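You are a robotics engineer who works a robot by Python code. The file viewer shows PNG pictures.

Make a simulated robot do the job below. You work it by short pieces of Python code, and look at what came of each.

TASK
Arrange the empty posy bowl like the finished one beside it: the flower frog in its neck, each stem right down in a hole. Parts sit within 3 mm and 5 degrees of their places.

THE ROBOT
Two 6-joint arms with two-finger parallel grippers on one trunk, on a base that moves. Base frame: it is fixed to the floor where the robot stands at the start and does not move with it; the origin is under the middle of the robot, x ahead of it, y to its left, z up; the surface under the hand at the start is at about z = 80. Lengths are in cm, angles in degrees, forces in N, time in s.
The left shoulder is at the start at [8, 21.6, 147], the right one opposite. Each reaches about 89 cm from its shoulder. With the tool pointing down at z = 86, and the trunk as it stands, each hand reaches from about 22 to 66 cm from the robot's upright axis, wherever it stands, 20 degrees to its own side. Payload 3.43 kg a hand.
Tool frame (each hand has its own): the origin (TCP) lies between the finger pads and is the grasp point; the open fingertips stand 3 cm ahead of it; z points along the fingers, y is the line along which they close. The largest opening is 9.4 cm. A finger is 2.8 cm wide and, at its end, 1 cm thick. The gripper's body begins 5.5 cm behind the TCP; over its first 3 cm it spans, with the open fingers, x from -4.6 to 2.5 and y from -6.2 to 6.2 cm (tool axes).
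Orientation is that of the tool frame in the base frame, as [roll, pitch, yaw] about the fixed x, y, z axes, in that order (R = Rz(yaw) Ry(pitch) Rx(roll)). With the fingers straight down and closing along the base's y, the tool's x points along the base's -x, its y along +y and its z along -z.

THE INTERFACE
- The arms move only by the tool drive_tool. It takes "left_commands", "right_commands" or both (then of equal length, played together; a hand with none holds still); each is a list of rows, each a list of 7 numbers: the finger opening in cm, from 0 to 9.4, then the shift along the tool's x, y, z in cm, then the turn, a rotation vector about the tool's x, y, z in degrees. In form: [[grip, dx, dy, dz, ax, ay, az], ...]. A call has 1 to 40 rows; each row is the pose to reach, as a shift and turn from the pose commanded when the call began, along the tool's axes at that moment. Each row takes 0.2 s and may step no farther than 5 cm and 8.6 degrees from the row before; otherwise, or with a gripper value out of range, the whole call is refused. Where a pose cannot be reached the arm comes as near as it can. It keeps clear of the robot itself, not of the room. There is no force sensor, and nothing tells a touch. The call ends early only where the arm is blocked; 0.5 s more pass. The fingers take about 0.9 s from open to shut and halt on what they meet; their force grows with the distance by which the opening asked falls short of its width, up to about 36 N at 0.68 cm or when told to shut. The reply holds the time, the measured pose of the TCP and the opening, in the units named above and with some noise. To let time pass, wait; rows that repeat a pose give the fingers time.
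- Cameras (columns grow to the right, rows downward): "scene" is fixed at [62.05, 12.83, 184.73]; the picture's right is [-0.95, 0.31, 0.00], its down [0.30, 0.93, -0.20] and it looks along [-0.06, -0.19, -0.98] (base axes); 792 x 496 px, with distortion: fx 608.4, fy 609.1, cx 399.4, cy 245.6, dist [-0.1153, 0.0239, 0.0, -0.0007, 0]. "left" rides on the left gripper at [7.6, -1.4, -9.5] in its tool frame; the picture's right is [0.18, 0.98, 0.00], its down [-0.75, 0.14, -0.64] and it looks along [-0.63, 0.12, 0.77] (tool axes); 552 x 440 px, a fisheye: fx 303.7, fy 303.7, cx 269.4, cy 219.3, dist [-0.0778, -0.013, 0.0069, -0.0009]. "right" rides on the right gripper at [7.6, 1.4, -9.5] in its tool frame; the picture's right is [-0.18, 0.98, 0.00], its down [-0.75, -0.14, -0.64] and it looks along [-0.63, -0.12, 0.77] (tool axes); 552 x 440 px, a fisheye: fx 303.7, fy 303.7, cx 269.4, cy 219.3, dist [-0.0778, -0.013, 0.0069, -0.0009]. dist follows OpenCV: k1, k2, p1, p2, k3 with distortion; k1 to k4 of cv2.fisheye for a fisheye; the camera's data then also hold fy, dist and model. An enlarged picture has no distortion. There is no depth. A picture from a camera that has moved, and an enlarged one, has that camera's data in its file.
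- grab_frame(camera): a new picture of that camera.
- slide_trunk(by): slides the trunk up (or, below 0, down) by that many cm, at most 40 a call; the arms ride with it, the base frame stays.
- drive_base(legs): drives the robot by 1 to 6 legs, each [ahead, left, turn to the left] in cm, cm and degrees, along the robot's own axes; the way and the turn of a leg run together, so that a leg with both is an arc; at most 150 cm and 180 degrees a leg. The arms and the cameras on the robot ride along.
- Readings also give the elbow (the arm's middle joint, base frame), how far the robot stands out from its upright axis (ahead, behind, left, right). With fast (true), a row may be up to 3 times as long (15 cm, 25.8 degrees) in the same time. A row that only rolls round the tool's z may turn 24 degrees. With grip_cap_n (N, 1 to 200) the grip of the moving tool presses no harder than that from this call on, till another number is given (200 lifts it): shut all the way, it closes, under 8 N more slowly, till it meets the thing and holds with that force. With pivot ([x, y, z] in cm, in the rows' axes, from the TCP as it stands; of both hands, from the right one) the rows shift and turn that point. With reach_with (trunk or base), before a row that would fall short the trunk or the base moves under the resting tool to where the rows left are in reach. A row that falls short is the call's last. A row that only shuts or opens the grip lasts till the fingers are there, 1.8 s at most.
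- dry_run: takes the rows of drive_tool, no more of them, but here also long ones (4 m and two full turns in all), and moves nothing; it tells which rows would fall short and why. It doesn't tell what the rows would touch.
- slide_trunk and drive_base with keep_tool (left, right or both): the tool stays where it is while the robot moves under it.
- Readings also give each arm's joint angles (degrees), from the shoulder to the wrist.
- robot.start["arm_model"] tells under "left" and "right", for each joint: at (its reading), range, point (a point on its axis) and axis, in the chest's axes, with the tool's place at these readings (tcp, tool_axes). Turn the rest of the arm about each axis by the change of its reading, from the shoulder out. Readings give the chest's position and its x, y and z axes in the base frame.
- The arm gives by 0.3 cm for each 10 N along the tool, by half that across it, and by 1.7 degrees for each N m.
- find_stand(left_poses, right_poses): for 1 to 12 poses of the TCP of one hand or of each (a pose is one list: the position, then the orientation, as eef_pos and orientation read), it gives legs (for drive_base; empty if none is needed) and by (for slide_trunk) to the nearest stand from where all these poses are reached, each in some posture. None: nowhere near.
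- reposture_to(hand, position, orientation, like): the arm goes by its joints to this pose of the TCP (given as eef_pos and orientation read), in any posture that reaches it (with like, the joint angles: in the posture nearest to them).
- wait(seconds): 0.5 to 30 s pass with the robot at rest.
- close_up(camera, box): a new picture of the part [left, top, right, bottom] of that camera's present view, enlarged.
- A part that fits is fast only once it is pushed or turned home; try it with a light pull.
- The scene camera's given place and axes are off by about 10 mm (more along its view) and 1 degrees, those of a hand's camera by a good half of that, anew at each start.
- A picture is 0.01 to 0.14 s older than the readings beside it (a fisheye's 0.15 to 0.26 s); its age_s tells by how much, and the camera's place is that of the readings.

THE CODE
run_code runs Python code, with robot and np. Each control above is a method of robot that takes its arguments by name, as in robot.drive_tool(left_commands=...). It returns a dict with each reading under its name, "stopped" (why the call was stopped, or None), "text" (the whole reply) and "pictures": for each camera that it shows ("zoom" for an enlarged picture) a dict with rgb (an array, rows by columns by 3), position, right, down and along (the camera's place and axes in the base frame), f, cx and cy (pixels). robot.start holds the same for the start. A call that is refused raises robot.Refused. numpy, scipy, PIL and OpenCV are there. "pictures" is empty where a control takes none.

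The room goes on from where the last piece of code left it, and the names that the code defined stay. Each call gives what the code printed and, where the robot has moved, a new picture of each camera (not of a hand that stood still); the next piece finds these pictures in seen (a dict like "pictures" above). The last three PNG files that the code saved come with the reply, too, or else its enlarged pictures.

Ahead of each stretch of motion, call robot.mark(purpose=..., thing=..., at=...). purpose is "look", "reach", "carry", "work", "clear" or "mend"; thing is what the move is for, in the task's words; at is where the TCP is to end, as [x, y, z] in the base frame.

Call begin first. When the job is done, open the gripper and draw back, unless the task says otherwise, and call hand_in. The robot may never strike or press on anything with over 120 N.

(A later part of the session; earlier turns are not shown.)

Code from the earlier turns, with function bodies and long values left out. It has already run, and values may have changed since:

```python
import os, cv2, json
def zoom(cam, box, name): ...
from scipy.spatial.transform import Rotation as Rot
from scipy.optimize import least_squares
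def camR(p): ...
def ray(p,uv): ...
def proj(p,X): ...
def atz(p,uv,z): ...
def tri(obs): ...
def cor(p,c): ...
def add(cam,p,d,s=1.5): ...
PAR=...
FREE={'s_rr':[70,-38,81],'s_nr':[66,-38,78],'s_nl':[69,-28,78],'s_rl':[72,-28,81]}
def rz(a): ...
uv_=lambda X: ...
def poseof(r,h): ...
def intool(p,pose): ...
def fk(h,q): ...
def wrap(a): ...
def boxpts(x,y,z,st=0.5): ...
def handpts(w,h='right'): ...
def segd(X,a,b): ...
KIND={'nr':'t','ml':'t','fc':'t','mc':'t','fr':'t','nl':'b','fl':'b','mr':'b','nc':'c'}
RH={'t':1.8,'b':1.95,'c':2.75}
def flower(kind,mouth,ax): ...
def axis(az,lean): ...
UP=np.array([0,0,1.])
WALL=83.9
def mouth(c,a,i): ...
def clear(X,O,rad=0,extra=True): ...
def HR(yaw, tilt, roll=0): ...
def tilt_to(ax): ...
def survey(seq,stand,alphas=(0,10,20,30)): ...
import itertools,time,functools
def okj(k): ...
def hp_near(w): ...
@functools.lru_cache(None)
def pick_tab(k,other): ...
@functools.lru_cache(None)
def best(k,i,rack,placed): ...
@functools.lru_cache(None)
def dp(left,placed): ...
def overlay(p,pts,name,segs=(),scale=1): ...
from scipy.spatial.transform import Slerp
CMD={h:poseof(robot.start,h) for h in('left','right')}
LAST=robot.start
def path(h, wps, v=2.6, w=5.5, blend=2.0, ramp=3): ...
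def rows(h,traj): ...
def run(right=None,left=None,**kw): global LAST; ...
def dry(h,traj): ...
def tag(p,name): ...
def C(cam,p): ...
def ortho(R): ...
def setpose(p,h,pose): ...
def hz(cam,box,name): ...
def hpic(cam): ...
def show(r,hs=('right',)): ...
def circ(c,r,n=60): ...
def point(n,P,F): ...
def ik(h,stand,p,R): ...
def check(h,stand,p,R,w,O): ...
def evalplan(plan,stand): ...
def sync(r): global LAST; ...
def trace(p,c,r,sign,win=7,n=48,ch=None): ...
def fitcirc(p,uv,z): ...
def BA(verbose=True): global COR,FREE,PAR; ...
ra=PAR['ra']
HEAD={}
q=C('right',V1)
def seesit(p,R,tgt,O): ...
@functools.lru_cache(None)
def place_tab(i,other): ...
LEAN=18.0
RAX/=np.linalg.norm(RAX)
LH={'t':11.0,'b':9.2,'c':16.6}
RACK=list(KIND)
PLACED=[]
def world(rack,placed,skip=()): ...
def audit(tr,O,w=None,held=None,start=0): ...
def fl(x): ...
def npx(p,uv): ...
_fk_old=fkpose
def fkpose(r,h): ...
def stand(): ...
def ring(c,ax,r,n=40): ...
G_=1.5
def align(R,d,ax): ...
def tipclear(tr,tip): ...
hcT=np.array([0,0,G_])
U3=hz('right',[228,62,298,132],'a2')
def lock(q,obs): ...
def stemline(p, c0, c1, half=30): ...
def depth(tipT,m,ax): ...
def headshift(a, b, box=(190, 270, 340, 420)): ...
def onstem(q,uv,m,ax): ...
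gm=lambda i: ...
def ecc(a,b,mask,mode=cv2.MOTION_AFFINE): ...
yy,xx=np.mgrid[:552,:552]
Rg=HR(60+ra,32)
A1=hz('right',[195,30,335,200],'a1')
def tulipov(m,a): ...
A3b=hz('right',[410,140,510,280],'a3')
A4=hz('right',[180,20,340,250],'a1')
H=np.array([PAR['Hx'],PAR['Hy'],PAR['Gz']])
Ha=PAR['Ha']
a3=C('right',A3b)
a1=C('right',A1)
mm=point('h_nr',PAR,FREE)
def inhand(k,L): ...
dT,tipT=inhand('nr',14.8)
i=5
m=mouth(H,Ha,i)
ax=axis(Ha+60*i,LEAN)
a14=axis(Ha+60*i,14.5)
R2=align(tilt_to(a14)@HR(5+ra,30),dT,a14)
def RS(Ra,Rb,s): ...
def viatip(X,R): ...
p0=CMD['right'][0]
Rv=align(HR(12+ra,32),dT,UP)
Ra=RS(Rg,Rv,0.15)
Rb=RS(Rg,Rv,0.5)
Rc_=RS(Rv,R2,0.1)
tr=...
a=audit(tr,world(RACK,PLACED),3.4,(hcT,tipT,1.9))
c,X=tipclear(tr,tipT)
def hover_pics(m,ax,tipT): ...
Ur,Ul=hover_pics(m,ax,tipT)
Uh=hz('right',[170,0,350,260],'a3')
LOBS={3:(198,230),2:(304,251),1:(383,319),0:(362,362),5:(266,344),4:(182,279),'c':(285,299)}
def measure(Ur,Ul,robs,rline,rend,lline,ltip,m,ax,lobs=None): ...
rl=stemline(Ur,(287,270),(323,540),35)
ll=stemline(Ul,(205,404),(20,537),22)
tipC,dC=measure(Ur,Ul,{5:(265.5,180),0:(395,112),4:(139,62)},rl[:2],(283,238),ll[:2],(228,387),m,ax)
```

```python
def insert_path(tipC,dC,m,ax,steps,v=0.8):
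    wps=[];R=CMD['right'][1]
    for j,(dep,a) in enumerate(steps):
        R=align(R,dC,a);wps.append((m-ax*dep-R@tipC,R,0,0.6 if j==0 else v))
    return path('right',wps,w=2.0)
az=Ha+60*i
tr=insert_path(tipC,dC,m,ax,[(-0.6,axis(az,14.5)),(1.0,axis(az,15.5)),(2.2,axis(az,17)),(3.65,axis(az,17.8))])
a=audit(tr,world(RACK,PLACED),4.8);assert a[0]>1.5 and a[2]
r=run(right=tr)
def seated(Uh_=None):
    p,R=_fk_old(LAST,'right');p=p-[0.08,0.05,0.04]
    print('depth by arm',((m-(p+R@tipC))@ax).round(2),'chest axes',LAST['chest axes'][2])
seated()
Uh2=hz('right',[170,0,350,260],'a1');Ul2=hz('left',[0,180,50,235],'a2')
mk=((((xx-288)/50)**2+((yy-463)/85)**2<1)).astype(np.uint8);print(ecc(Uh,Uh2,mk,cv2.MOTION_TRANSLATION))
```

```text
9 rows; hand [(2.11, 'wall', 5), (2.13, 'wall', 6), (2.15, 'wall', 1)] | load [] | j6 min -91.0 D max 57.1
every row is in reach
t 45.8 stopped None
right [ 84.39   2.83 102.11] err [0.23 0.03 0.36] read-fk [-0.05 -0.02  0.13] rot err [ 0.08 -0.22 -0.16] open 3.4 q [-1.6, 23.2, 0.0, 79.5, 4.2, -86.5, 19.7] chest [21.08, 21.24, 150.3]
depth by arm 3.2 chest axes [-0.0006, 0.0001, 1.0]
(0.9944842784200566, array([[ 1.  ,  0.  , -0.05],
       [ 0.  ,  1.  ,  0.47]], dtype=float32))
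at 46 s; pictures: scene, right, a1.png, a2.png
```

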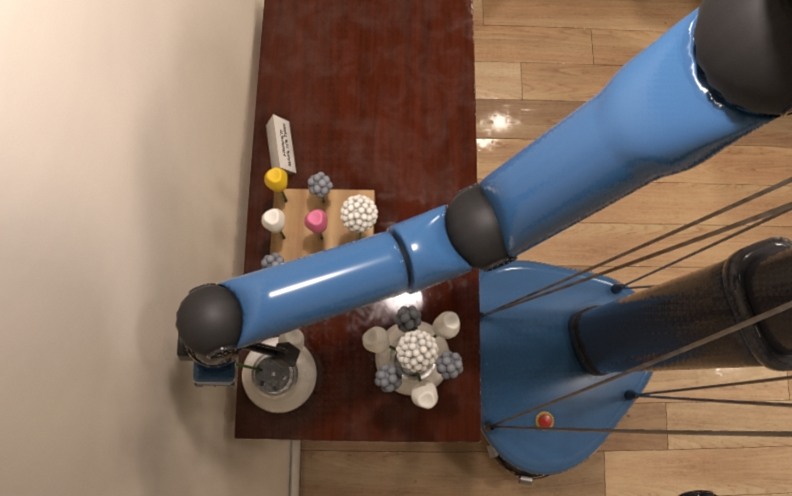

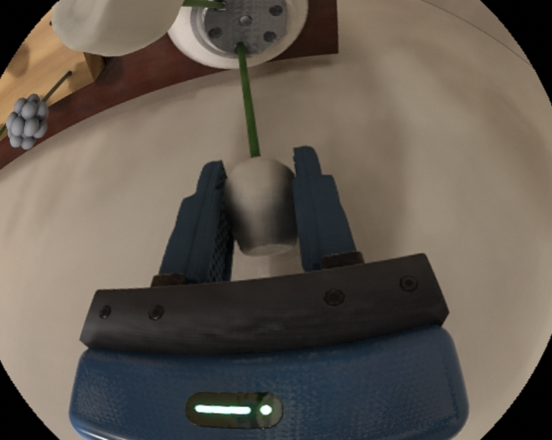

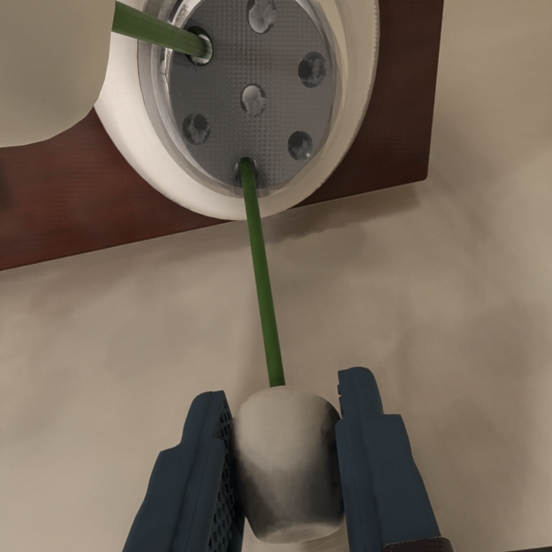

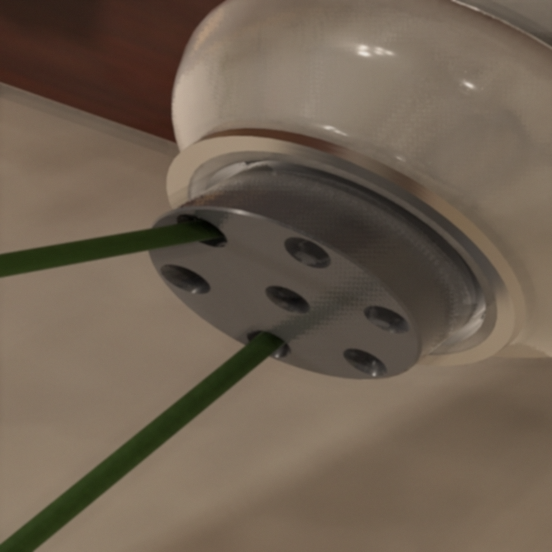

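```python
pe,Re=CMD['right']
robot.mark(purpose='clear',thing='white tulip',at=fl(pe+[-2,0,5]))
r=run(right=[(pe+ax*0.1,Re,4.8),(pe+ax*0.15,Re,4.8)])
PLACED.append(5);STAND=stand();ra=PAR['ra'];Ut=rz(ra)[:,0];Vt=rz(ra)[:,1]
ALS=(0,10,20,30);BES=(-20,-10,0,10,20);YAWS=list(range(-75,106,15));Y=np.array(YAWS,float)
@functools.lru_cache(None)
def pick_tab(k,other):
    O=world([],[3,5]) if other is None else {'r_'+other:flower(KIND[other],point('h_'+other,PAR,FREE),RAX)}
    kd=KIND[k];w=2*RH[kd];hc=point('h_'+k,PAR,FREE)+RAX*LH[kd]
    T=np.zeros((len(ALS),len(BES),len(YAWS)))
    for a,al in enumerate(ALS):
      for b,be in enumerate(BES):
        for c,y in enumerate(YAWS):
            if kd=='t' and be!=0: T[a,b,c]=-9;continue
            R=HR(y+ra,al,be);p=hc-G_*R[:,2]
            X=np.vstack([handpts(w+1.4)@R.T+p,handpts(w)@R.T+p+UP*2,handpts(w)@R.T+p+UP*4])
            v=clear(X,O,0,other is None)[0]
            if other is None and not(okj(ik('right',STAND,p,R)) and okj(ik('right',STAND,p+UP*7,R))): v=-9
            T[a,b,c]=v
    return T
@functools.lru_cache(None)
def place_tab(i,other):
    kd='bt'[i%2];w=2*RH[kd];ax=axis(Ha+60*i,18);m=mouth(H,Ha,i)
    O=world(['mc','fr','nc'],[]) if other is None else {'n':flower('bt'[other%2],mouth(H,Ha,other),axis(Ha+60*other,19.5))}
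    T=np.zeros((len(ALS),len(BES),len(YAWS)))
    for a,al in enumerate(ALS):
      for b,be in enumerate(BES):
        for c,y in enumerate(YAWS):
            if kd=='t' and be!=0: T[a,b,c]=-9;continue
            R=tilt_to(ax)@HR(y+ra,al,be);p=m+ax*LH[kd]-G_*R[:,2]
            X=np.vstack([handpts(w+1.0)@R.T+p,handpts(w)@R.T+p+ax*4.4])
            v=clear(X,O,0,other is None)[0]
            if other is not None and seesit(p+ax*4.4,R,m,O)<0.3: v=min(v,0.2)
            if other is None and not(okj(ik('right',STAND,p,R)) and okj(ik('right',STAND,p+ax*6,R))): v=-9
            T[a,b,c]=v
    return T
best.cache_clear()
@functools.lru_cache(None)
def dp(left,placed):
    if not left: return 0,()
    out=(-1e9,())
    for k in left:
        l2=tuple(x for x in left if x!=k)
        for i in range(6):
            if i in placed or 'bt'[i%2]!=KIND[k]: continue
            s,d=best(k,i,l2+('mc','fr','nc'),placed)
            s2,d2=dp(l2,tuple(sorted(placed+(i,))))
            if s+s2>out[0]: out=(s+s2,(d,)+d2)
    return out
def options(ALL,placed,n=8):
    res_=[]
    for k in ALL:
        for i in range(6):
            if i in placed or 'bt'[i%2]!=KIND[k]: continue
            l2=tuple(x for x in ALL if x!=k);s,d=best(k,i,l2+('mc','fr','nc'),placed);s2,d2=dp(l2,tuple(sorted(placed+(i,))));res_.append((s+s2,(d,)+d2))
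    for s,pl in sorted(res_,key=lambda x:-x[0])[:n]: print(round(s,2),[tuple(float(y) if not isinstance(y,(str,int)) else y for y in x) for x in pl])
options(('nl','fl','mr','fc'),(3,5))
```

```text
t 46.6 stopped None
right [ 84.24   2.86 101.95] err [0.05 0.09 0.05] read-fk [-0.03  0.   -0.07] rot err [0.09 0.06 0.16] open 4.81 q [-1.6, 23.1, 0.0, 79.4, 4.3, -86.6, 19.4] chest [21.4, 21.25, 150.24]
17.1 [('nl', 0, 0, -20, 90, 90, 1.2, 1.5), ('fl', 2, 10, 0, 75, 75, 2.5, 1.8), ('mr', 4, 10, 0, 45, 15, 1.6, 1.6), ('fc', 1, 10, 0, 45, 15, 1.4, 1.3)]
17.1 [('fl', 2, 10, 0, 75, 75, 2.5, 1.8), ('nl', 0, 0, -20, 90, 90, 1.2, 1.5), ('mr', 4, 10, 0, 45, 15, 1.6, 1.6), ('fc', 1, 10, 0, 45, 15, 1.4, 1.3)]
17.1 [('mr', 2, 10, 0, 45, 75, 1.6, 1.8), ('nl', 0, 0, -20, 90, 90, 1.2, 1.5), ('fc', 1, 10, 0, 45, 15, 1.4, 1.3), ('fl', 4, 0, 0, 15, 15, 3.2, 1.9)]
17.1 [('mr', 4, 10, 0, 45, 15, 1.6, 1.6), ('fl', 2, 10, 0, 75, 75, 2.5, 1.8), ('nl', 0, 0, -20, 90, 90, 1.2, 1.5), ('fc', 1, 10, 0, 45, 15, 1.4, 1.3)]
16.96 [('fl', 4, 0, 0, 45, 15, 1.6, 1.9), ('nl', 0, 0, -20, 90, 90, 1.2, 1.5), ('mr', 2, 10, 0, 45, 75, 1.6, 1.8), ('fc', 1, 10, 0, 45, 15, 1.4, 1.3)]
16.89 [('fc', 1, 10, 0, 45, 45, 1.4, 4.7), ('nl', 2, 0, -10, 75, 75, 1.1, 1.9), ('fl', 0, 20, 10, -45, -45, 1.7, 1.2), ('mr', 4, 10, 0, 45, 15, 1.6, 1.6)]
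16.84 [('nl', 2, 0, -10, 75, 75, 1.1, 2.1), ('mr', 4, 10, 0, 45, 15, 1.6, 1.6), ('fl', 0, 20, 10, -45, -45, 1.6, 1.6), ('fc', 1, 10, 0, 45, 15, 1.4, 1.3)]
16.84 [('fl', 0, 20, 10, -45, -45, 1.6, 1.6), ('mr', 4, 10, 0, 45, 15, 1.6, 1.6), ('nl', 2, 0, -10, 75, 75, 1.1, 2.1), ('fc', 1, 10, 0, 45, 15, 1.4, 1.3)]
at 47 s; pictures: scene, right
```

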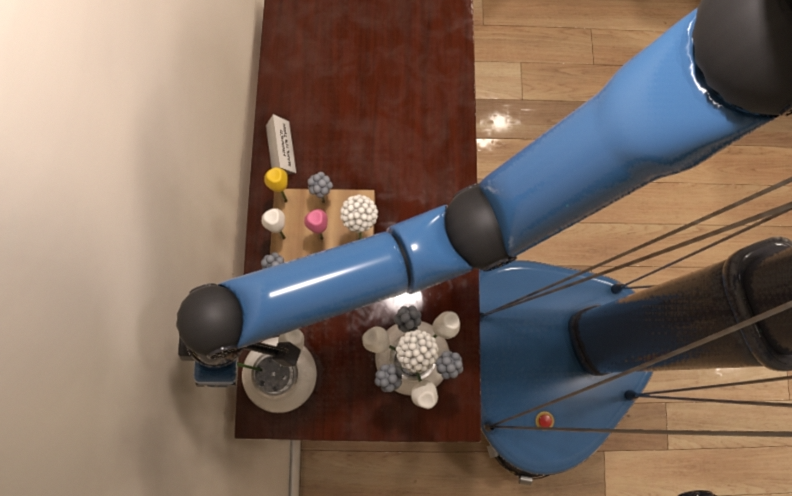

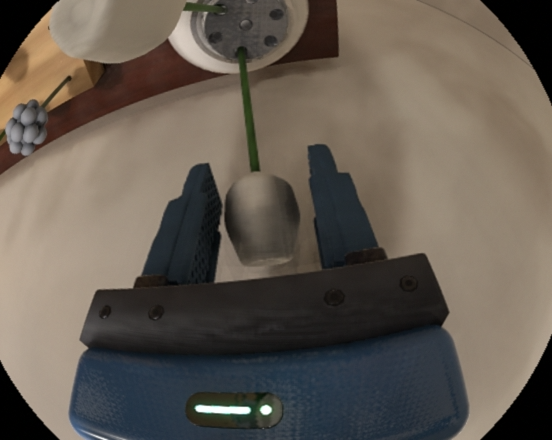

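```python
def world(rack,placed,skip=()):
    O={}
    for k in rack: O['r_'+k]=flower(KIND[k],point('h_'+k,PAR,FREE),RAX)
    G=np.array([PAR['Gx'],PAR['Gy'],PAR['Gz']])
    for nm,c,a,lst,ln in(('G',G,PAR['Ga'],[0,1,2,3,4,5,'c'],18),('H',H,Ha,placed,20)):
        for i in lst: O[nm+str(i)]=flower('c',c,UP) if i=='c' else flower('bt'[i%2],mouth(c,a,i),axis(a+60*i,ln))
    return {k:v for k,v in O.items() if k not in skip}
LH['b']=9.25
k='mr';hc=point('h_'+k,PAR,FREE)+RAX*LH['b'];print(hc,HEAD[k]);Rg=HR(45+ra,10);pg=hc-G_*Rg[:,2]
p0,Rc=CMD['right']
tr=path('right',[(p0+[-1.0,0.3,5.8],Rc,5.0,2.0),(np.array([76,-5,108.5]),HR(5,14),5.4),(np.array([66,-17.0,105.0]),HR(22,12),5.4),(pg-5.0*Rg[:,2],Rg,5.4,2.0)],v=3.0)
a=audit(tr,world(RACK,PLACED));a2=audit(tr[4:],world(RACK,PLACED))
assert a[0]>0.3 and a2[0]>1 and a[2]
robot.mark(purpose='reach',thing='grey berry stem',at=fl(pg))
r=run(right=tr)
def ballov(q,c,r):
    v=q['position']-c;v/=np.linalg.norm(v);return [ring(c,v,r)]
A1=hz('right',[195,55,335,205],'a1');m=point('h_'+k,PAR,FREE);q=C('right',A1)
overlay(q,[m,hc],'a1',[[m,hc]]+ballov(q,hc,1.95));print(proj(q,hc),q['f']/np.linalg.norm(hc-q['position']))
A2=hz('scene',[215,300,345,430],'a2')
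```

```text
[ 64.06 -19.48  93.3 ] [ 64.08 -19.39  93.28]
18 rows; hand [(0.27, 'H5', 1), (0.45, 'H5', 0), (0.54, 'H5', 2)] | load [] | j6 min -108.0 D max 56.7
every row is in reach
14 rows; hand [(1.71, 'r_mc', 11), (2.01, 'r_mc', 12), (2.06, 'r_nc', 10)] | load [] | j6 min -108.0 D max 52.0
every row is in reach
Traceback (most recent call last):
  File "code52", line 14, in <module>
    assert a[0]>0.3 and a2[0]>1 and a[2]
           ^^^^^^^^^^^^^^^^^^^^^^^^^^^^^
AssertionError
at 47 s; pictures: scene
```

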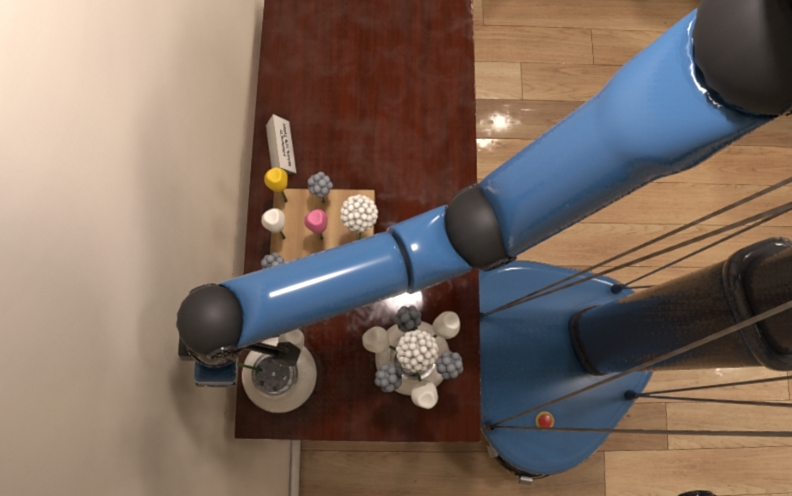

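```python
tr=path('right',[(p0+[-0.3,-0.5,2.2],Rc,5.6,1.6),(p0+[-1.3,-0.6,6.0],Rc,5.6,2.2),(np.array([76,-5,108.5]),HR(5,14),5.6),(np.array([66,-17.0,105.0]),HR(22,12),5.5),(pg-5.0*Rg[:,2],Rg,5.5,2.0)],v=3.0)
a=audit(tr,world(RACK,PLACED));a2=audit(tr[4:],world(RACK,PLACED))
assert a[0]>0.45 and a2[0]>1 and a[2]
robot.mark(purpose='reach',thing='grey berry stem',at=fl(pg))
r=run(right=tr)
def ballov(q,c,r):
    v=q['position']-c;v/=np.linalg.norm(v);return [ring(c,v,r)]
A1=hz('right',[195,55,335,205],'a1');m=point('h_'+k,PAR,FREE);q=C('right',A1)
overlay(q,[m,hc],'a1',[[m,hc]]+ballov(q,hc,1.95));print(proj(q,hc),q['f']/np.linalg.norm(hc-q['position']))
A2=hz('scene',[215,300,345,430],'a2')
```

```text
19 rows; hand [(0.61, 'H5', 0), (0.88, 'H5', 1), (1.16, 'H5', 2)] | load [] | j6 min -108.0 D max 56.8
every row is in reach
15 rows; hand [(1.7, 'r_mc', 12), (2.0, 'r_mc', 13), (2.0, 'r_nc', 11)] | load [] | j6 min -108.0 D max 52.3
every row is in reach
t 51.4 stopped None
right [ 63.2  -19.9   99.87] err [0.16 0.06 0.17] read-fk [ 0.1  -0.   -0.12] rot err [-0.14 -0.21 -0.29] open 5.58 q [34.6, 3.2, 0.0, 103.9, 8.8, -101.6, -57.3] chest [21.41, 21.25, 150.25]
[273.64 352.94] 50.40010917743443
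at 51 s; pictures: scene, right, a1.png, a2.png
```

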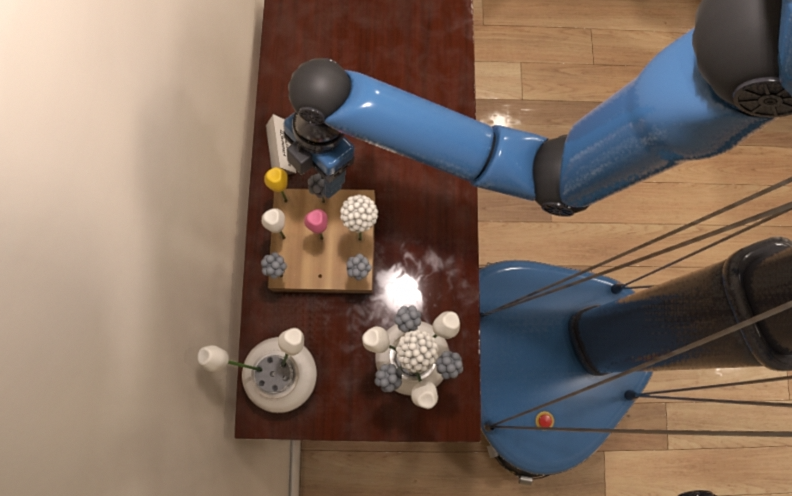

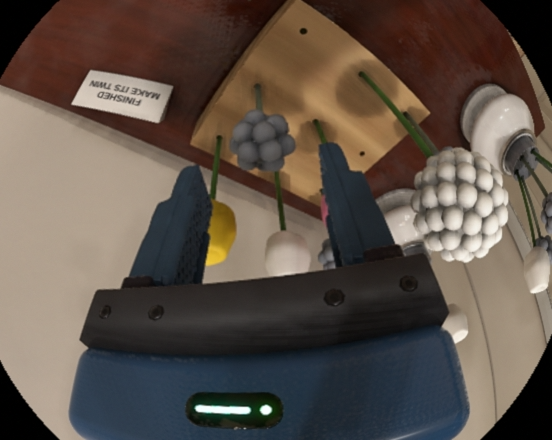

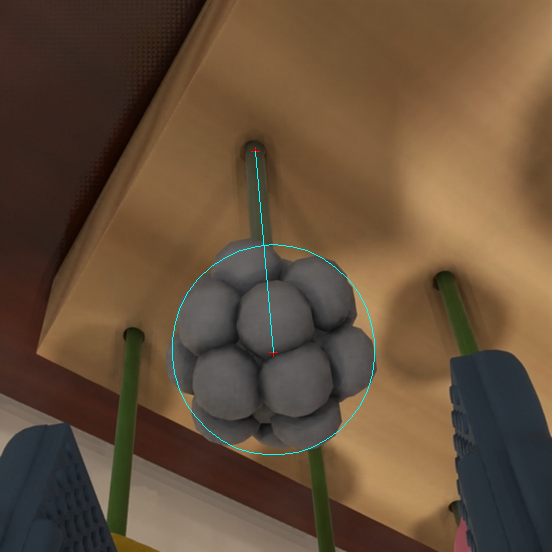

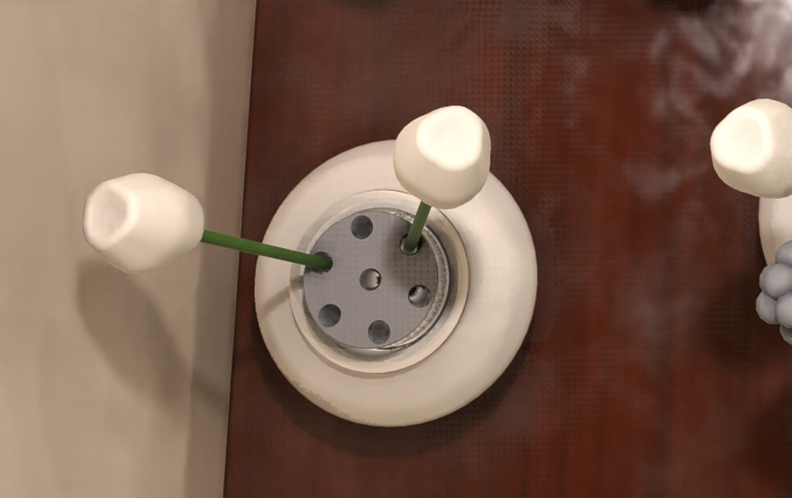

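```python
def trackerr(): return fkpose(LAST,'right')[0]-CMD['right'][0]
hc=hc-0.1*q['down'];pg=hc-G_*Rg[:,2]-0.7*trackerr()
RACK.remove(k)
tr=path('right',[(pg,Rg,5.2)],v=1.5)
a=audit(tr,world(RACK,PLACED));assert a[0]>0.7 and a[2]
r=run(right=tr+[(pg,Rg,0.0)],grip_cap_n=10)
A4=hz('right',[185,65,335,245],'a1')
dT,tipT=inhand(k,0);tipT=tipT-dT*0.12;print(dT,tipT)
p,R=fkpose(LAST,'right');q=C('right',A4);overlay(q,[point('h_'+k,PAR,FREE)],'a1',[[p+R@hcT,p+R@tipT]]+ballov(q,p+R@hcT,1.95))
```

```text
6 rows; hand [(1.64, 'r_nc', 4), (1.66, 'r_nc', 5), (1.72, 'r_nc', 3)] | load [] | j6 min -101.0 D max 51.6
every row is in reach
t 54.4 stopped None
right [ 63.73 -19.69  94.75] err [ 0.08 -0.05  0.17] read-fk [-0.02  0.   -0.07] rot err [-0.01 -0.08 -0.17] open 3.84 q [33.9, 3.0, 0.0, 94.9, 8.6, -92.6, -58.1] chest [21.42, 21.25, 150.25]
mouth distance 9.22637591617147
[ 0.13 -0.03  0.99] [ 1.68 -0.4  14.09]
at 54 s; pictures: scene, right, a1.png
```

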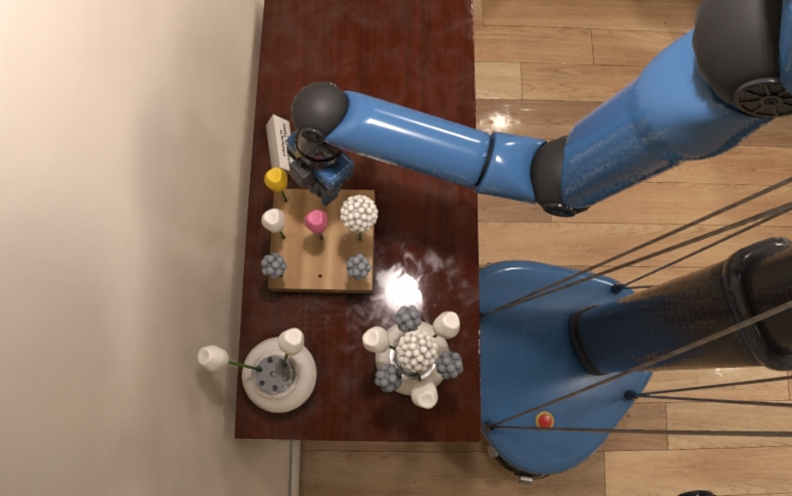

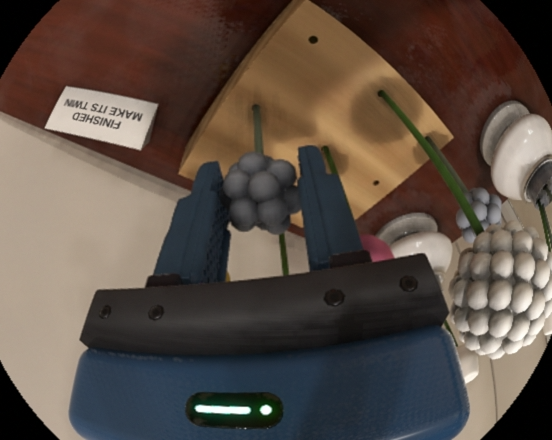

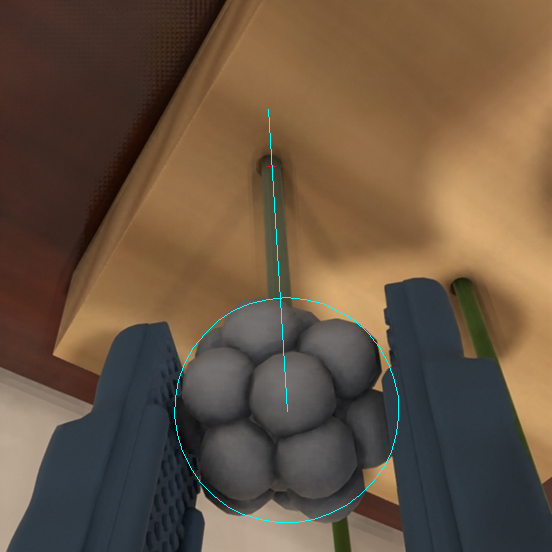

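```python
i=2;m=mouth(H,Ha,i);ax=axis(Ha+60*i,LEAN)
R2=align(tilt_to(ax)@HR(75+ra,8),dT,ax)
p0=CMD['right'][0];Rv=align(HR(55+ra,10),dT,axis(170,6))
Ra=RS(Rg,Rv,0.3);Rb=RS(Rg,Rv,0.7);Rc_=RS(Rv,R2,0.5)
tr=path('right',[(p0+UP*4.6,Rg,0,1.8),(viatip([65.0,-20.0,93],Ra),Ra,0),(viatip([66.0,-17.5,99.8],Rb),Rb,0),(viatip([68.5,-8,99.3],Rv),Rv,0),(viatip([71.0,5.0,95.5],Rc_),Rc_,0),(viatip(m+ax*3.0+[-2.0,0.8,0],R2),R2,0),(viatip(m+ax*1.1,R2),R2,0,1.2)],v=3.0)
O=world(RACK,PLACED)
a=audit(tr,O,3.84,(hcT,tipT,1.95));c,X=tipclear(tr,tipT);print(c)
if a[0]>1.0 and a[1]>1 and a[2] and c>0.8:
    robot.mark(purpose='carry',thing='grey berry stem',at=fl(viatip(m-ax*3.4,R2)))
    r=run(right=tr)
    Ur,Ul=hover_pics(m,ax,tipT);Uh=hz('right',[185,65,335,245],'a3')
```

```text
23 rows; hand [(1.64, 'r_nc', 0), (1.8, 'r_fr', 2), (1.84, 'r_nc', 1)] | load [(1.4, 'r_mc', 9), (1.99, 'H3', 22), (2.12, 'H3', 21)] | j6 min -124.0 D max 51.3
right hand would fall short: row 7, 8, 9, 10, 11, 12, 13, 14 (row 7: joint 5 at its end (1 is at the shoulder); short by 1.1 cm and 1.0 degrees; another posture of the arm reaches the last pose; with reach_with the robot looks for a place from which the rows are in reach)
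1.05
at 54 s; pictures: scene
```

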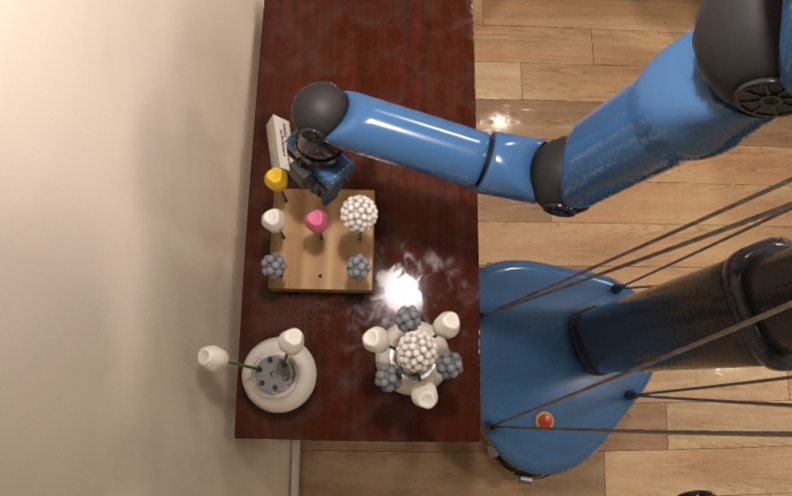

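```python
from scipy.optimize import minimize
def flat(O):
    A=np.array([a for v in O.values() for a,b,r in v]);B=np.array([b for v in O.values() for a,b,r in v]);r=np.array([r for v in O.values() for a,b,r in v]);return A,B,r
def fastd(X,F):
    A,B,r=F;ab=B-A;l=np.maximum((ab*ab).sum(1),1e-9)
    xa=X@ab.T-(A*ab).sum(1);t=np.clip(xa/l,0,1)
    d2=(X*X).sum(1)[:,None]-2*X@A.T+(A*A).sum(1)-2*t*xa+t*t*l
    return (np.sqrt(np.maximum(d2,0))-r).min(1)
def opt_path(first,last,vias,O,w,held=None,marg=1.8,v=3.0,iters=25,g=0,ref=None):
    # first/last: fixed waypoints ; vias: (p,R) guesses that get optimised
    F=flat(O);hp=handpts(w);hp=hp[(hp[:,2]>-14)][::3];st=stand()
    if held is not None: hc_,tip_,rad=held;sp=np.linspace(hc_,tip_,14)
    def build(x):
        return [(p+x[6*j:6*j+3],Rot.from_rotvec(np.radians(3*x[6*j+3:6*j+6])).as_matrix()@R) for j,(p,R) in enumerate(vias)]
    def res(x):
        W=[first[-1][:2]]+build(x)+[last[0][:2]];r=[]
        pt=[(p+R@ref if ref is not None else p) for p,R in W]
        for j in range(len(W)-1):
            (pa,Ra),(pb,Rb)=W[j],W[j+1];rv=Rot.from_matrix(Ra.T@Rb).as_rotvec()
            r+=list(0.16*(pb-pa))+list(0.1*(pt[j+1]-pt[j]))+list(0.08*np.degrees(rv))
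            for s in np.linspace(0,1,7)[1:]:
                p=pa+(pb-pa)*s;R=Ra@Rot.from_rotvec(rv*s).as_matrix();X=hp@R.T+p;k=ik('right',st,p,R)
                d=min(fastd(X,F).min(),WALL-0.4-(X@Ut).max());r.append(4*max(0,marg+0.2-d))
                r.append(0.8*max(0,-110-k['j6'])+2*max(0,k['D']-66) if k else 20)
                if held is not None:
                    S=sp@R.T+p;dd=fastd(S,F);rr=np.linalg.norm(S[-1,:2]-H[:2])
                    db=min(max(rr-6.3,S[-1,2]-88.2),max(rr-3.0,S[-1,2]-H[2]),S[-1,2]-83.0)
                    r+=[4*max(0,marg-(dd.min()-0.25)),4*max(0,marg-(dd[0]-rad)),4*max(0,marg-db)]
        return np.array(r)
    s=least_squares(res,np.zeros(6*len(vias)),diff_step=None,max_nfev=iters,x_scale=1.0)
    print('cost',round(s.cost,1))
    return path('right',first+[(p,R,g) for p,R in build(s.x)]+last,v=v)
Rv=align(HR(55+ra,10),dT,axis(165,20));Ra=RS(Rg,Rv,0.4);Rc_=RS(Rv,R2,0.5)
t0=time.time()
tr=opt_path([(p0+UP*4.6,Rg,0,1.8)],[(viatip(m+ax*2.6,R2),R2,0),(viatip(m+ax*1.1,R2),R2,0,1.2)],
  [(viatip([66.5,-20.0,95],Ra),Ra),(viatip([69.0,-16,100.3],Rv),Rv),(viatip([70.5,-5,98],Rv),Rv),(viatip([72.0,6.5,95.5],Rc_),Rc_)],O,3.84,(hcT,tipT,1.95),ref=tipT)
a=audit(tr,O,3.84,(hcT,tipT,1.95));c,X=tipclear(tr,tipT);print(c,time.time()-t0);print(np.c_[X,[p for p,R,g in tr]])
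```

```text
cost 8.0
21 rows; hand [(1.64, 'r_nc', 0), (1.8, 'r_fr', 2), (1.83, 'r_nc', 1)] | load [(1.5, 'r_mc', 8), (1.67, 'H3', 15), (1.75, 'H3', 16)] | j6 min -109.0 D max 51.3
every row is in reach
1.05 22.410880088806152
[[ 64.54 -19.66  80.89  63.65 -19.64  95.05]
 [ 64.54 -19.66  82.14  63.65 -19.64  96.3 ]
 [ 64.57 -19.65  83.92  63.66 -19.62  98.09]
 [ 64.89 -19.54  86.14  63.75 -19.42 100.29]
 [ 65.54 -19.29  88.88  63.92 -19.01 102.98]
 [ 66.31 -18.91  91.74  64.14 -18.44 105.76]
 [ 67.23 -17.96  94.32  64.46 -17.27 108.22]
 [ 68.29 -16.36  96.54  64.88 -15.42 110.29]
 [ 69.13 -14.22  97.87  65.27 -13.11 111.48]
 [ 69.64 -11.62  98.09  65.57 -10.43 111.63]
 [ 70.    -8.81  97.8   65.83  -7.58 111.31]
 [ 70.37  -6.02  97.46  66.13  -4.74 110.94]
 [ 70.8   -3.3   96.96  66.57  -1.94 110.44]
 [ 71.28  -0.64  96.32  67.14   0.81 109.82]
 [ 71.77   2.01  95.66  67.72   3.56 109.18]
 [ 72.6    4.36  94.94  68.65   6.05 108.47]
 [ 74.16   6.04  94.08  70.35   7.96 107.62]
 [ 76.2    7.16  93.13  72.53   9.38 106.66]
 [ 77.59   7.75  92.12  73.99  10.15 105.64]
 [ 78.08   7.8   91.35  74.5   10.25 104.87]
 [ 78.16   7.74  91.05  74.58  10.19 104.56]]
at 54 s; pictures: scene
```

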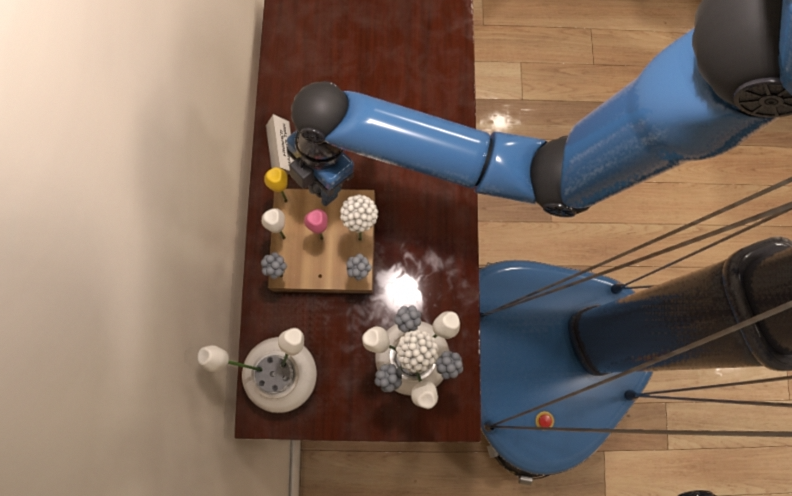

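```python
robot.mark(purpose='carry',thing='grey berry stem',at=fl(viatip(m-ax*3.4,R2)))
r=run(right=tr)
Ur,Ul=hover_pics(m,ax,tipT);Uh=hz('right',[185,65,335,245],'a3')
```

```text
t 58.9 stopped None
right [ 74.6   10.22 104.69] err [0.02 0.03 0.12] read-fk [ 0.07  0.04 -0.03] rot err [-0.05 -0.14 -0.09] open 3.84 q [-16.6, 10.5, 0.0, 102.4, -8.3, -97.1, -41.7] chest [21.41, 21.24, 150.25]
right holes {0: (273, 416), 1: (405, 414), 2: (452, 283), 3: (351, 141), 4: (204, 151), 5: (173, 293), 'c': (309, 288)} tip [449.82 323.02] stem 2cm [453.91 388.27]
left holes {0: (361, 362), 1: (382, 319), 2: (303, 252), 3: (198, 230), 4: (182, 278), 5: (265, 343), 'c': (284, 299)} tip [263.44 274.34] stem 2cm [189.43 309.23]
at 59 s; pictures: scene, right, a1.png, a2.png, a3.png
```

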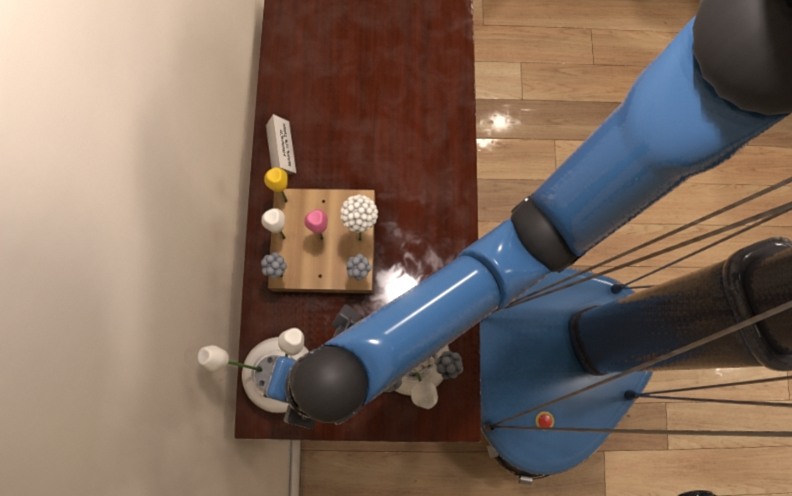

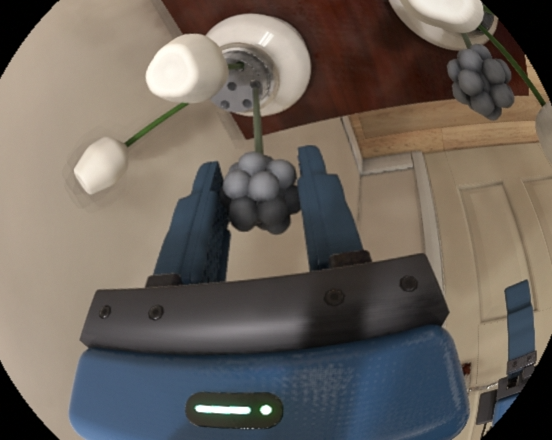

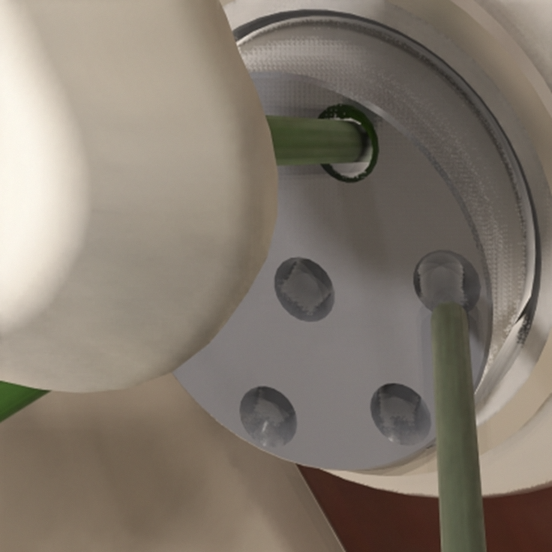

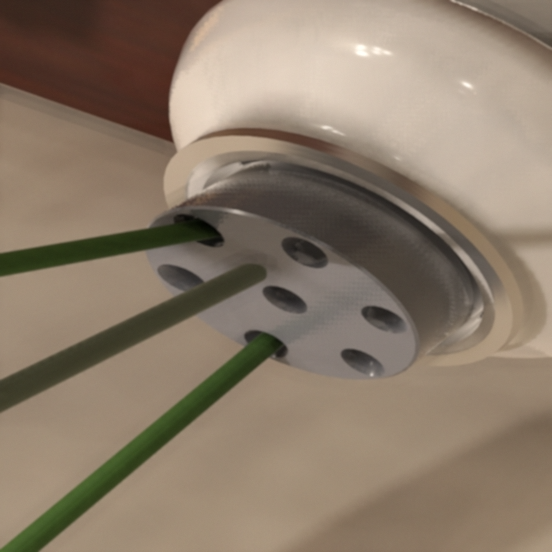

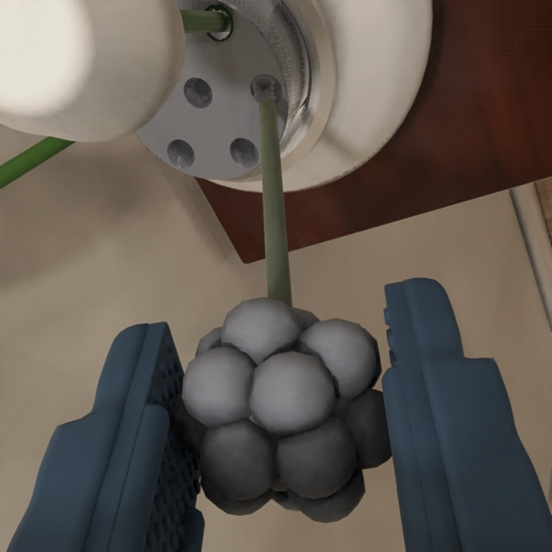

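```python
rl=stemline(Ur,(451,335),(463,540),32);ll=stemline(Ul,(160,320),(10,392),22);print(rl,ll)
tipC,dC=measure(Ur,Ul,{2:(447,283),'c':(304,289),0:(268,417),1:(400,414)},rl[:2],(450,304),ll[:2],(263,271),m,ax)
```

```text
(array([449.29, 335.11]), array([462.57, 540.03]), np.float64(40.0)) (array([159.05, 318.05]), array([  9.49, 390.95]), np.float64(26.75))
lock [-5.2   0.68] spread [0.3 0.5]
lock [ 0.83 -0.18] spread [0.38 0.51]
res [ 0.   0.  -0.6  0.3 -0.3 -0.9  0.2 -0.2 -0.1 -0. ]
tip [78.12  7.71 91.12] vs model [-0.09 -0.05 -0.06] gap 1.17 lateral [-0.02 -0.04  0.  ] dir [-0.24  0.19  0.95] lean 18.1 off axis 0.5 L 12.75
at 59 s; pictures: none, as the robot has not moved
```

```python
def seated():
    p,R=_fk_old(LAST,'right');p=p-[0.12,0.01,0.04]
    print('depth by arm',((m-(p+R@tipC-E0))@ax).round(2),'give',((p-CMD['right'][0]-E0)@ax).round(2))
E0=trackerr()
tr=insert_path(tipC,dC,m,ax,[(-0.5,ax),(3.65,ax)])
a=audit(tr,O,5.0);assert a[0]>0.8 and a[2]
r=run(right=tr);seated()
Uh2=hz('right',[185,65,335,245],'a1');Ul2=hz('left',[0,180,50,235],'a2')
mk=((((xx-285)/95)**2+((yy-410)/115)**2<1)).astype(np.uint8);print(ecc(Uh,Uh2,mk,cv2.MOTION_TRANSLATION))
```

```text
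9 rows; hand [(1.85, 'H3', 8), (1.87, 'H3', 7), (1.95, 'H3', 6)] | load [] | j6 min -97.0 D max 51.8
every row is in reach
t 61.2 stopped None
right [ 75.69   9.25 100.31] err [-0.03  0.02  0.33] read-fk [-0.13  0.1   0.18] rot err [ 0.12 -0.13  0.17] open 3.84 q [-14.6, 10.0, 0.0, 95.0, -7.1, -88.6, -42.7] chest [21.13, 21.34, 150.36]
depth by arm 3.2 give 0.45
(0.9698043509604722, array([[ 1.  ,  0.  ,  0.4 ],
       [ 0.  ,  1.  , -0.43]], dtype=float32))
at 61 s; pictures: scene, right, a1.png, a2.png
```

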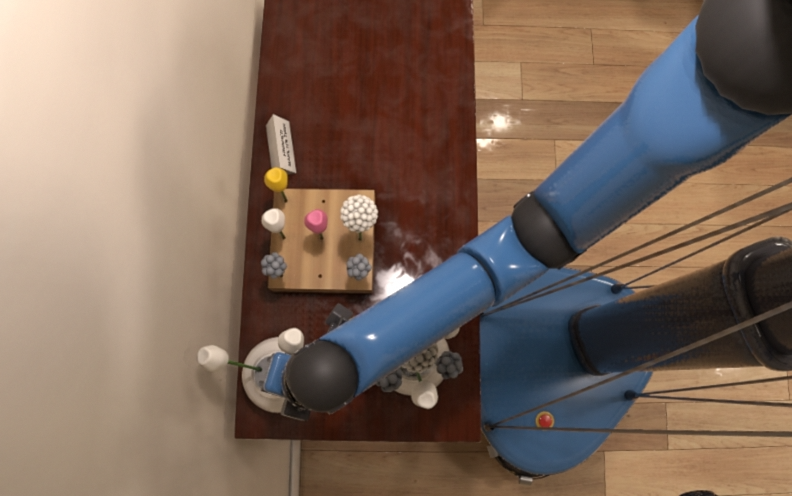

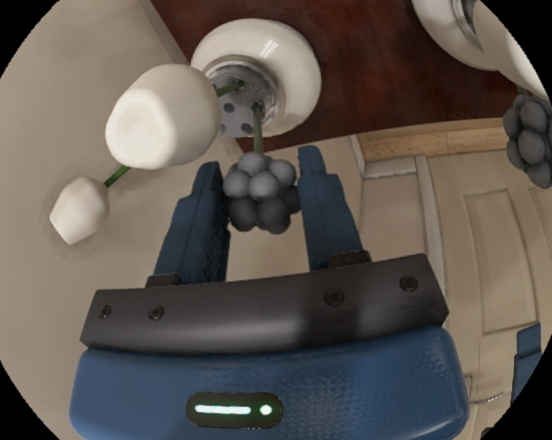

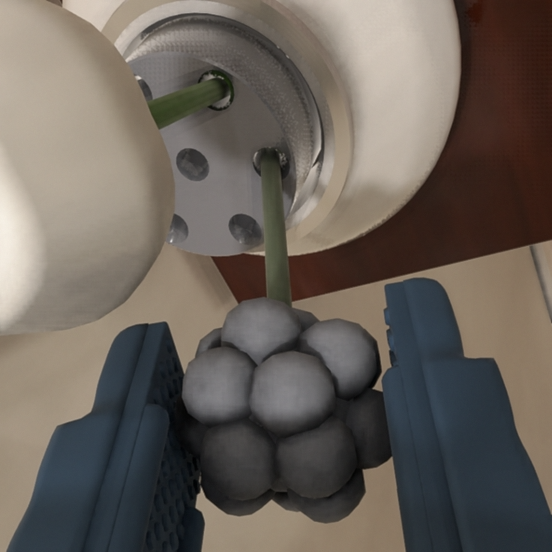

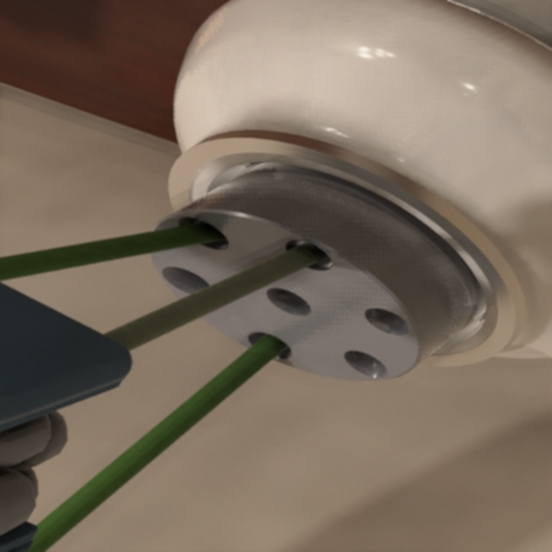

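```python
pe,Re=CMD['right']
robot.mark(purpose='clear',thing='grey berry stem',at=fl(pe+ax*5))
r=run(right=[(pe+ax*0.1,Re,5.6),(pe+ax*0.15,Re,5.6)])
PLACED.append(2)
options(('nl','fl','fc'),(2,3,5))
k='nl';hc=point('h_'+k,PAR,FREE)+RAX*LH['b'];print(hc,HEAD[k]);Rg=HR(90+ra,2,-21);pg=hc-G_*Rg[:,2]
O=world(RACK,PLACED);p0,Rc=CMD['right']
print([check('right',stand(),pg-s*Rg[:,2],Rg,5.3,world([x for x in RACK if x!=k],PLACED))[0] for s in(0,2,4,6,8)])
pa=p0+ax*4.8+0.3*Rc[:,1]
tr=opt_path([(pa,Rc,5.6,2.0)],[(pg-8*Rg[:,2],Rg,5.5),(pg-5.0*Rg[:,2],Rg,5.5,2.0)],[(np.array([70,6,108.5]),RS(Rc,Rg,0.35)),(np.array([64,-0.5,107.5]),RS(Rc,Rg,0.8))],O,5.6,g=5.6,iters=20)
a=audit(tr,O);a2=audit(tr[4:],O);print(np.array([p for p,R,g in tr]))
```

```text
t 62.1 stopped None
right [ 75.62   9.24 100.12] err [-0.07 -0.02  0.  ] read-fk [-0.03  0.08  0.12] rot err [-0.15  0.11  0.22] open 5.65 q [-14.7, 10.0, 0.0, 94.7, -7.3, -88.6, -42.7] chest [21.29, 21.34, 150.31]
12.76 [('nl', 0, 0, -20, 90, 90, 1.2, 1.5), ('fc', 1, 10, 0, 45, 15, 1.4, 1.3), ('fl', 4, 0, 0, 15, 15, 3.2, 1.9)]
12.62 [('fl', 4, 0, 0, 45, 15, 1.6, 1.9), ('nl', 0, 0, -20, 90, 90, 1.2, 1.5), ('fc', 1, 10, 0, 45, 15, 1.4, 1.3)]
12.29 [('nl', 4, 0, -20, 15, 0, 1.0, 1.3), ('fl', 0, 20, 10, -45, -45, 1.6, 1.6), ('fc', 1, 10, 0, 45, 15, 1.4, 1.3)]
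12.29 [('fl', 0, 20, 10, -45, -45, 1.6, 1.6), ('nl', 4, 0, -20, 15, 0, 1.0, 1.3), ('fc', 1, 10, 0, 45, 15, 1.4, 1.3)]
12.25 [('fc', 1, 0, 0, 45, 45, 1.6, 2.3), ('nl', 4, 0, -20, 15, 0, 1.0, 1.3), ('fl', 0, 20, 10, -45, -45, 1.7, 1.2)]
[62.31 -4.83 93.3 ] [62.3  -4.84 93.15]
[(np.float64(0.9505843056288974), 'r_nc'), (np.float64(1.3655802287274925), 'r_nc'), (np.float64(2.1264770957037458), 'r_nc'), (np.float64(2.146710134917969), 'r_nc'), (np.float64(2.1467101349179716), 'r_nc')]
cost 3.6
14 rows; hand [(0.57, 'H2', 0), (0.71, 'H2', 1), (1.59, 'H2', 2)] | load [] | j6 min -100.0 D max 51.3
every row is in reach
10 rows; hand [(1.65, 'H3', 0), (1.87, 'G5', 3), (2.16, 'r_nc', 8)] | load [] | j6 min -100.0 D max 44.4
every row is in reach
[[ 75.53   9.38 100.62]
 [ 75.11   9.68 101.93]
 [ 74.48   9.88 103.72]
 [ 73.56   9.04 105.45]
 [ 72.3    7.18 106.92]
 [ 70.66   5.18 107.38]
 [ 68.7    3.24 106.8 ]
 [ 66.65   1.35 105.97]
 [ 64.51  -0.35 104.99]
 [ 62.28  -1.84 103.85]
 [ 60.32  -3.18 102.63]
 [ 59.59  -3.97 101.13]
 [ 59.86  -4.2   99.86]
 [ 60.05  -4.24  99.36]]
at 62 s; pictures: scene, right
```

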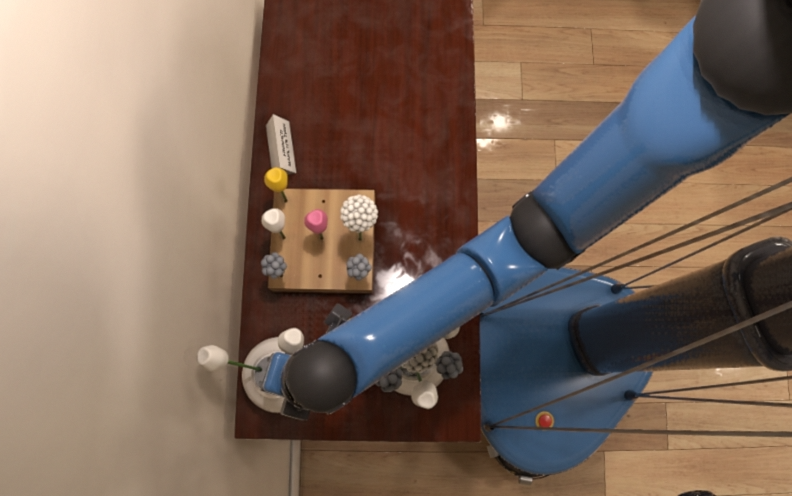

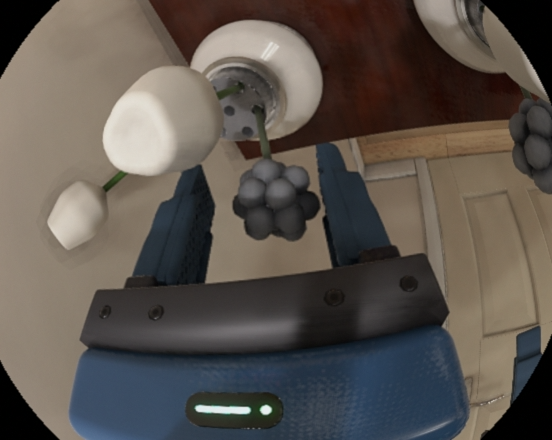

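```python
robot.mark(purpose='reach',thing='grey berry stem',at=fl(pg))
r=run(right=tr)
def pre_pic(k,hc,kind):
    m=point('h_'+k,PAR,FREE);u=proj(C('right',hpic('right')),[hc,m]);c=u.mean(0)*0.6+0.4*u[0]
    A=hz('right',[float(c[0]-75),float(max(0,c[1]-75)),float(c[0]+75),float(max(0,c[1]-75)+150)],'a1');q=C('right',A)
    overlay(q,[m,hc],'a1',tulipov(m,RAX) if kind=='t' else [[m,hc]]+ballov(q,hc,RH[kind]));print('model head px',proj(q,hc),'px/cm',q['f']/np.linalg.norm(hc-q['position']));return A,q
A1,q=pre_pic(k,hc,'b')
A2=hz('scene',[195,300,345,430],'a2')
```

```text
t 65.8 stopped None
right [60.07 -4.12 99.51] err [0.03 0.13 0.15] read-fk [ 0.09  0.03 -0.03] rot err [-0.18  0.18 -0.27] open 5.91 q [4.6, -18.4, 0.0, 122.2, -3.9, -83.2, -74.4] chest [21.32, 21.32, 150.32]
model head px [241.21 363.83] px/cm 49.82920605675375
at 66 s; pictures: scene, right, a1.png, a2.png
```

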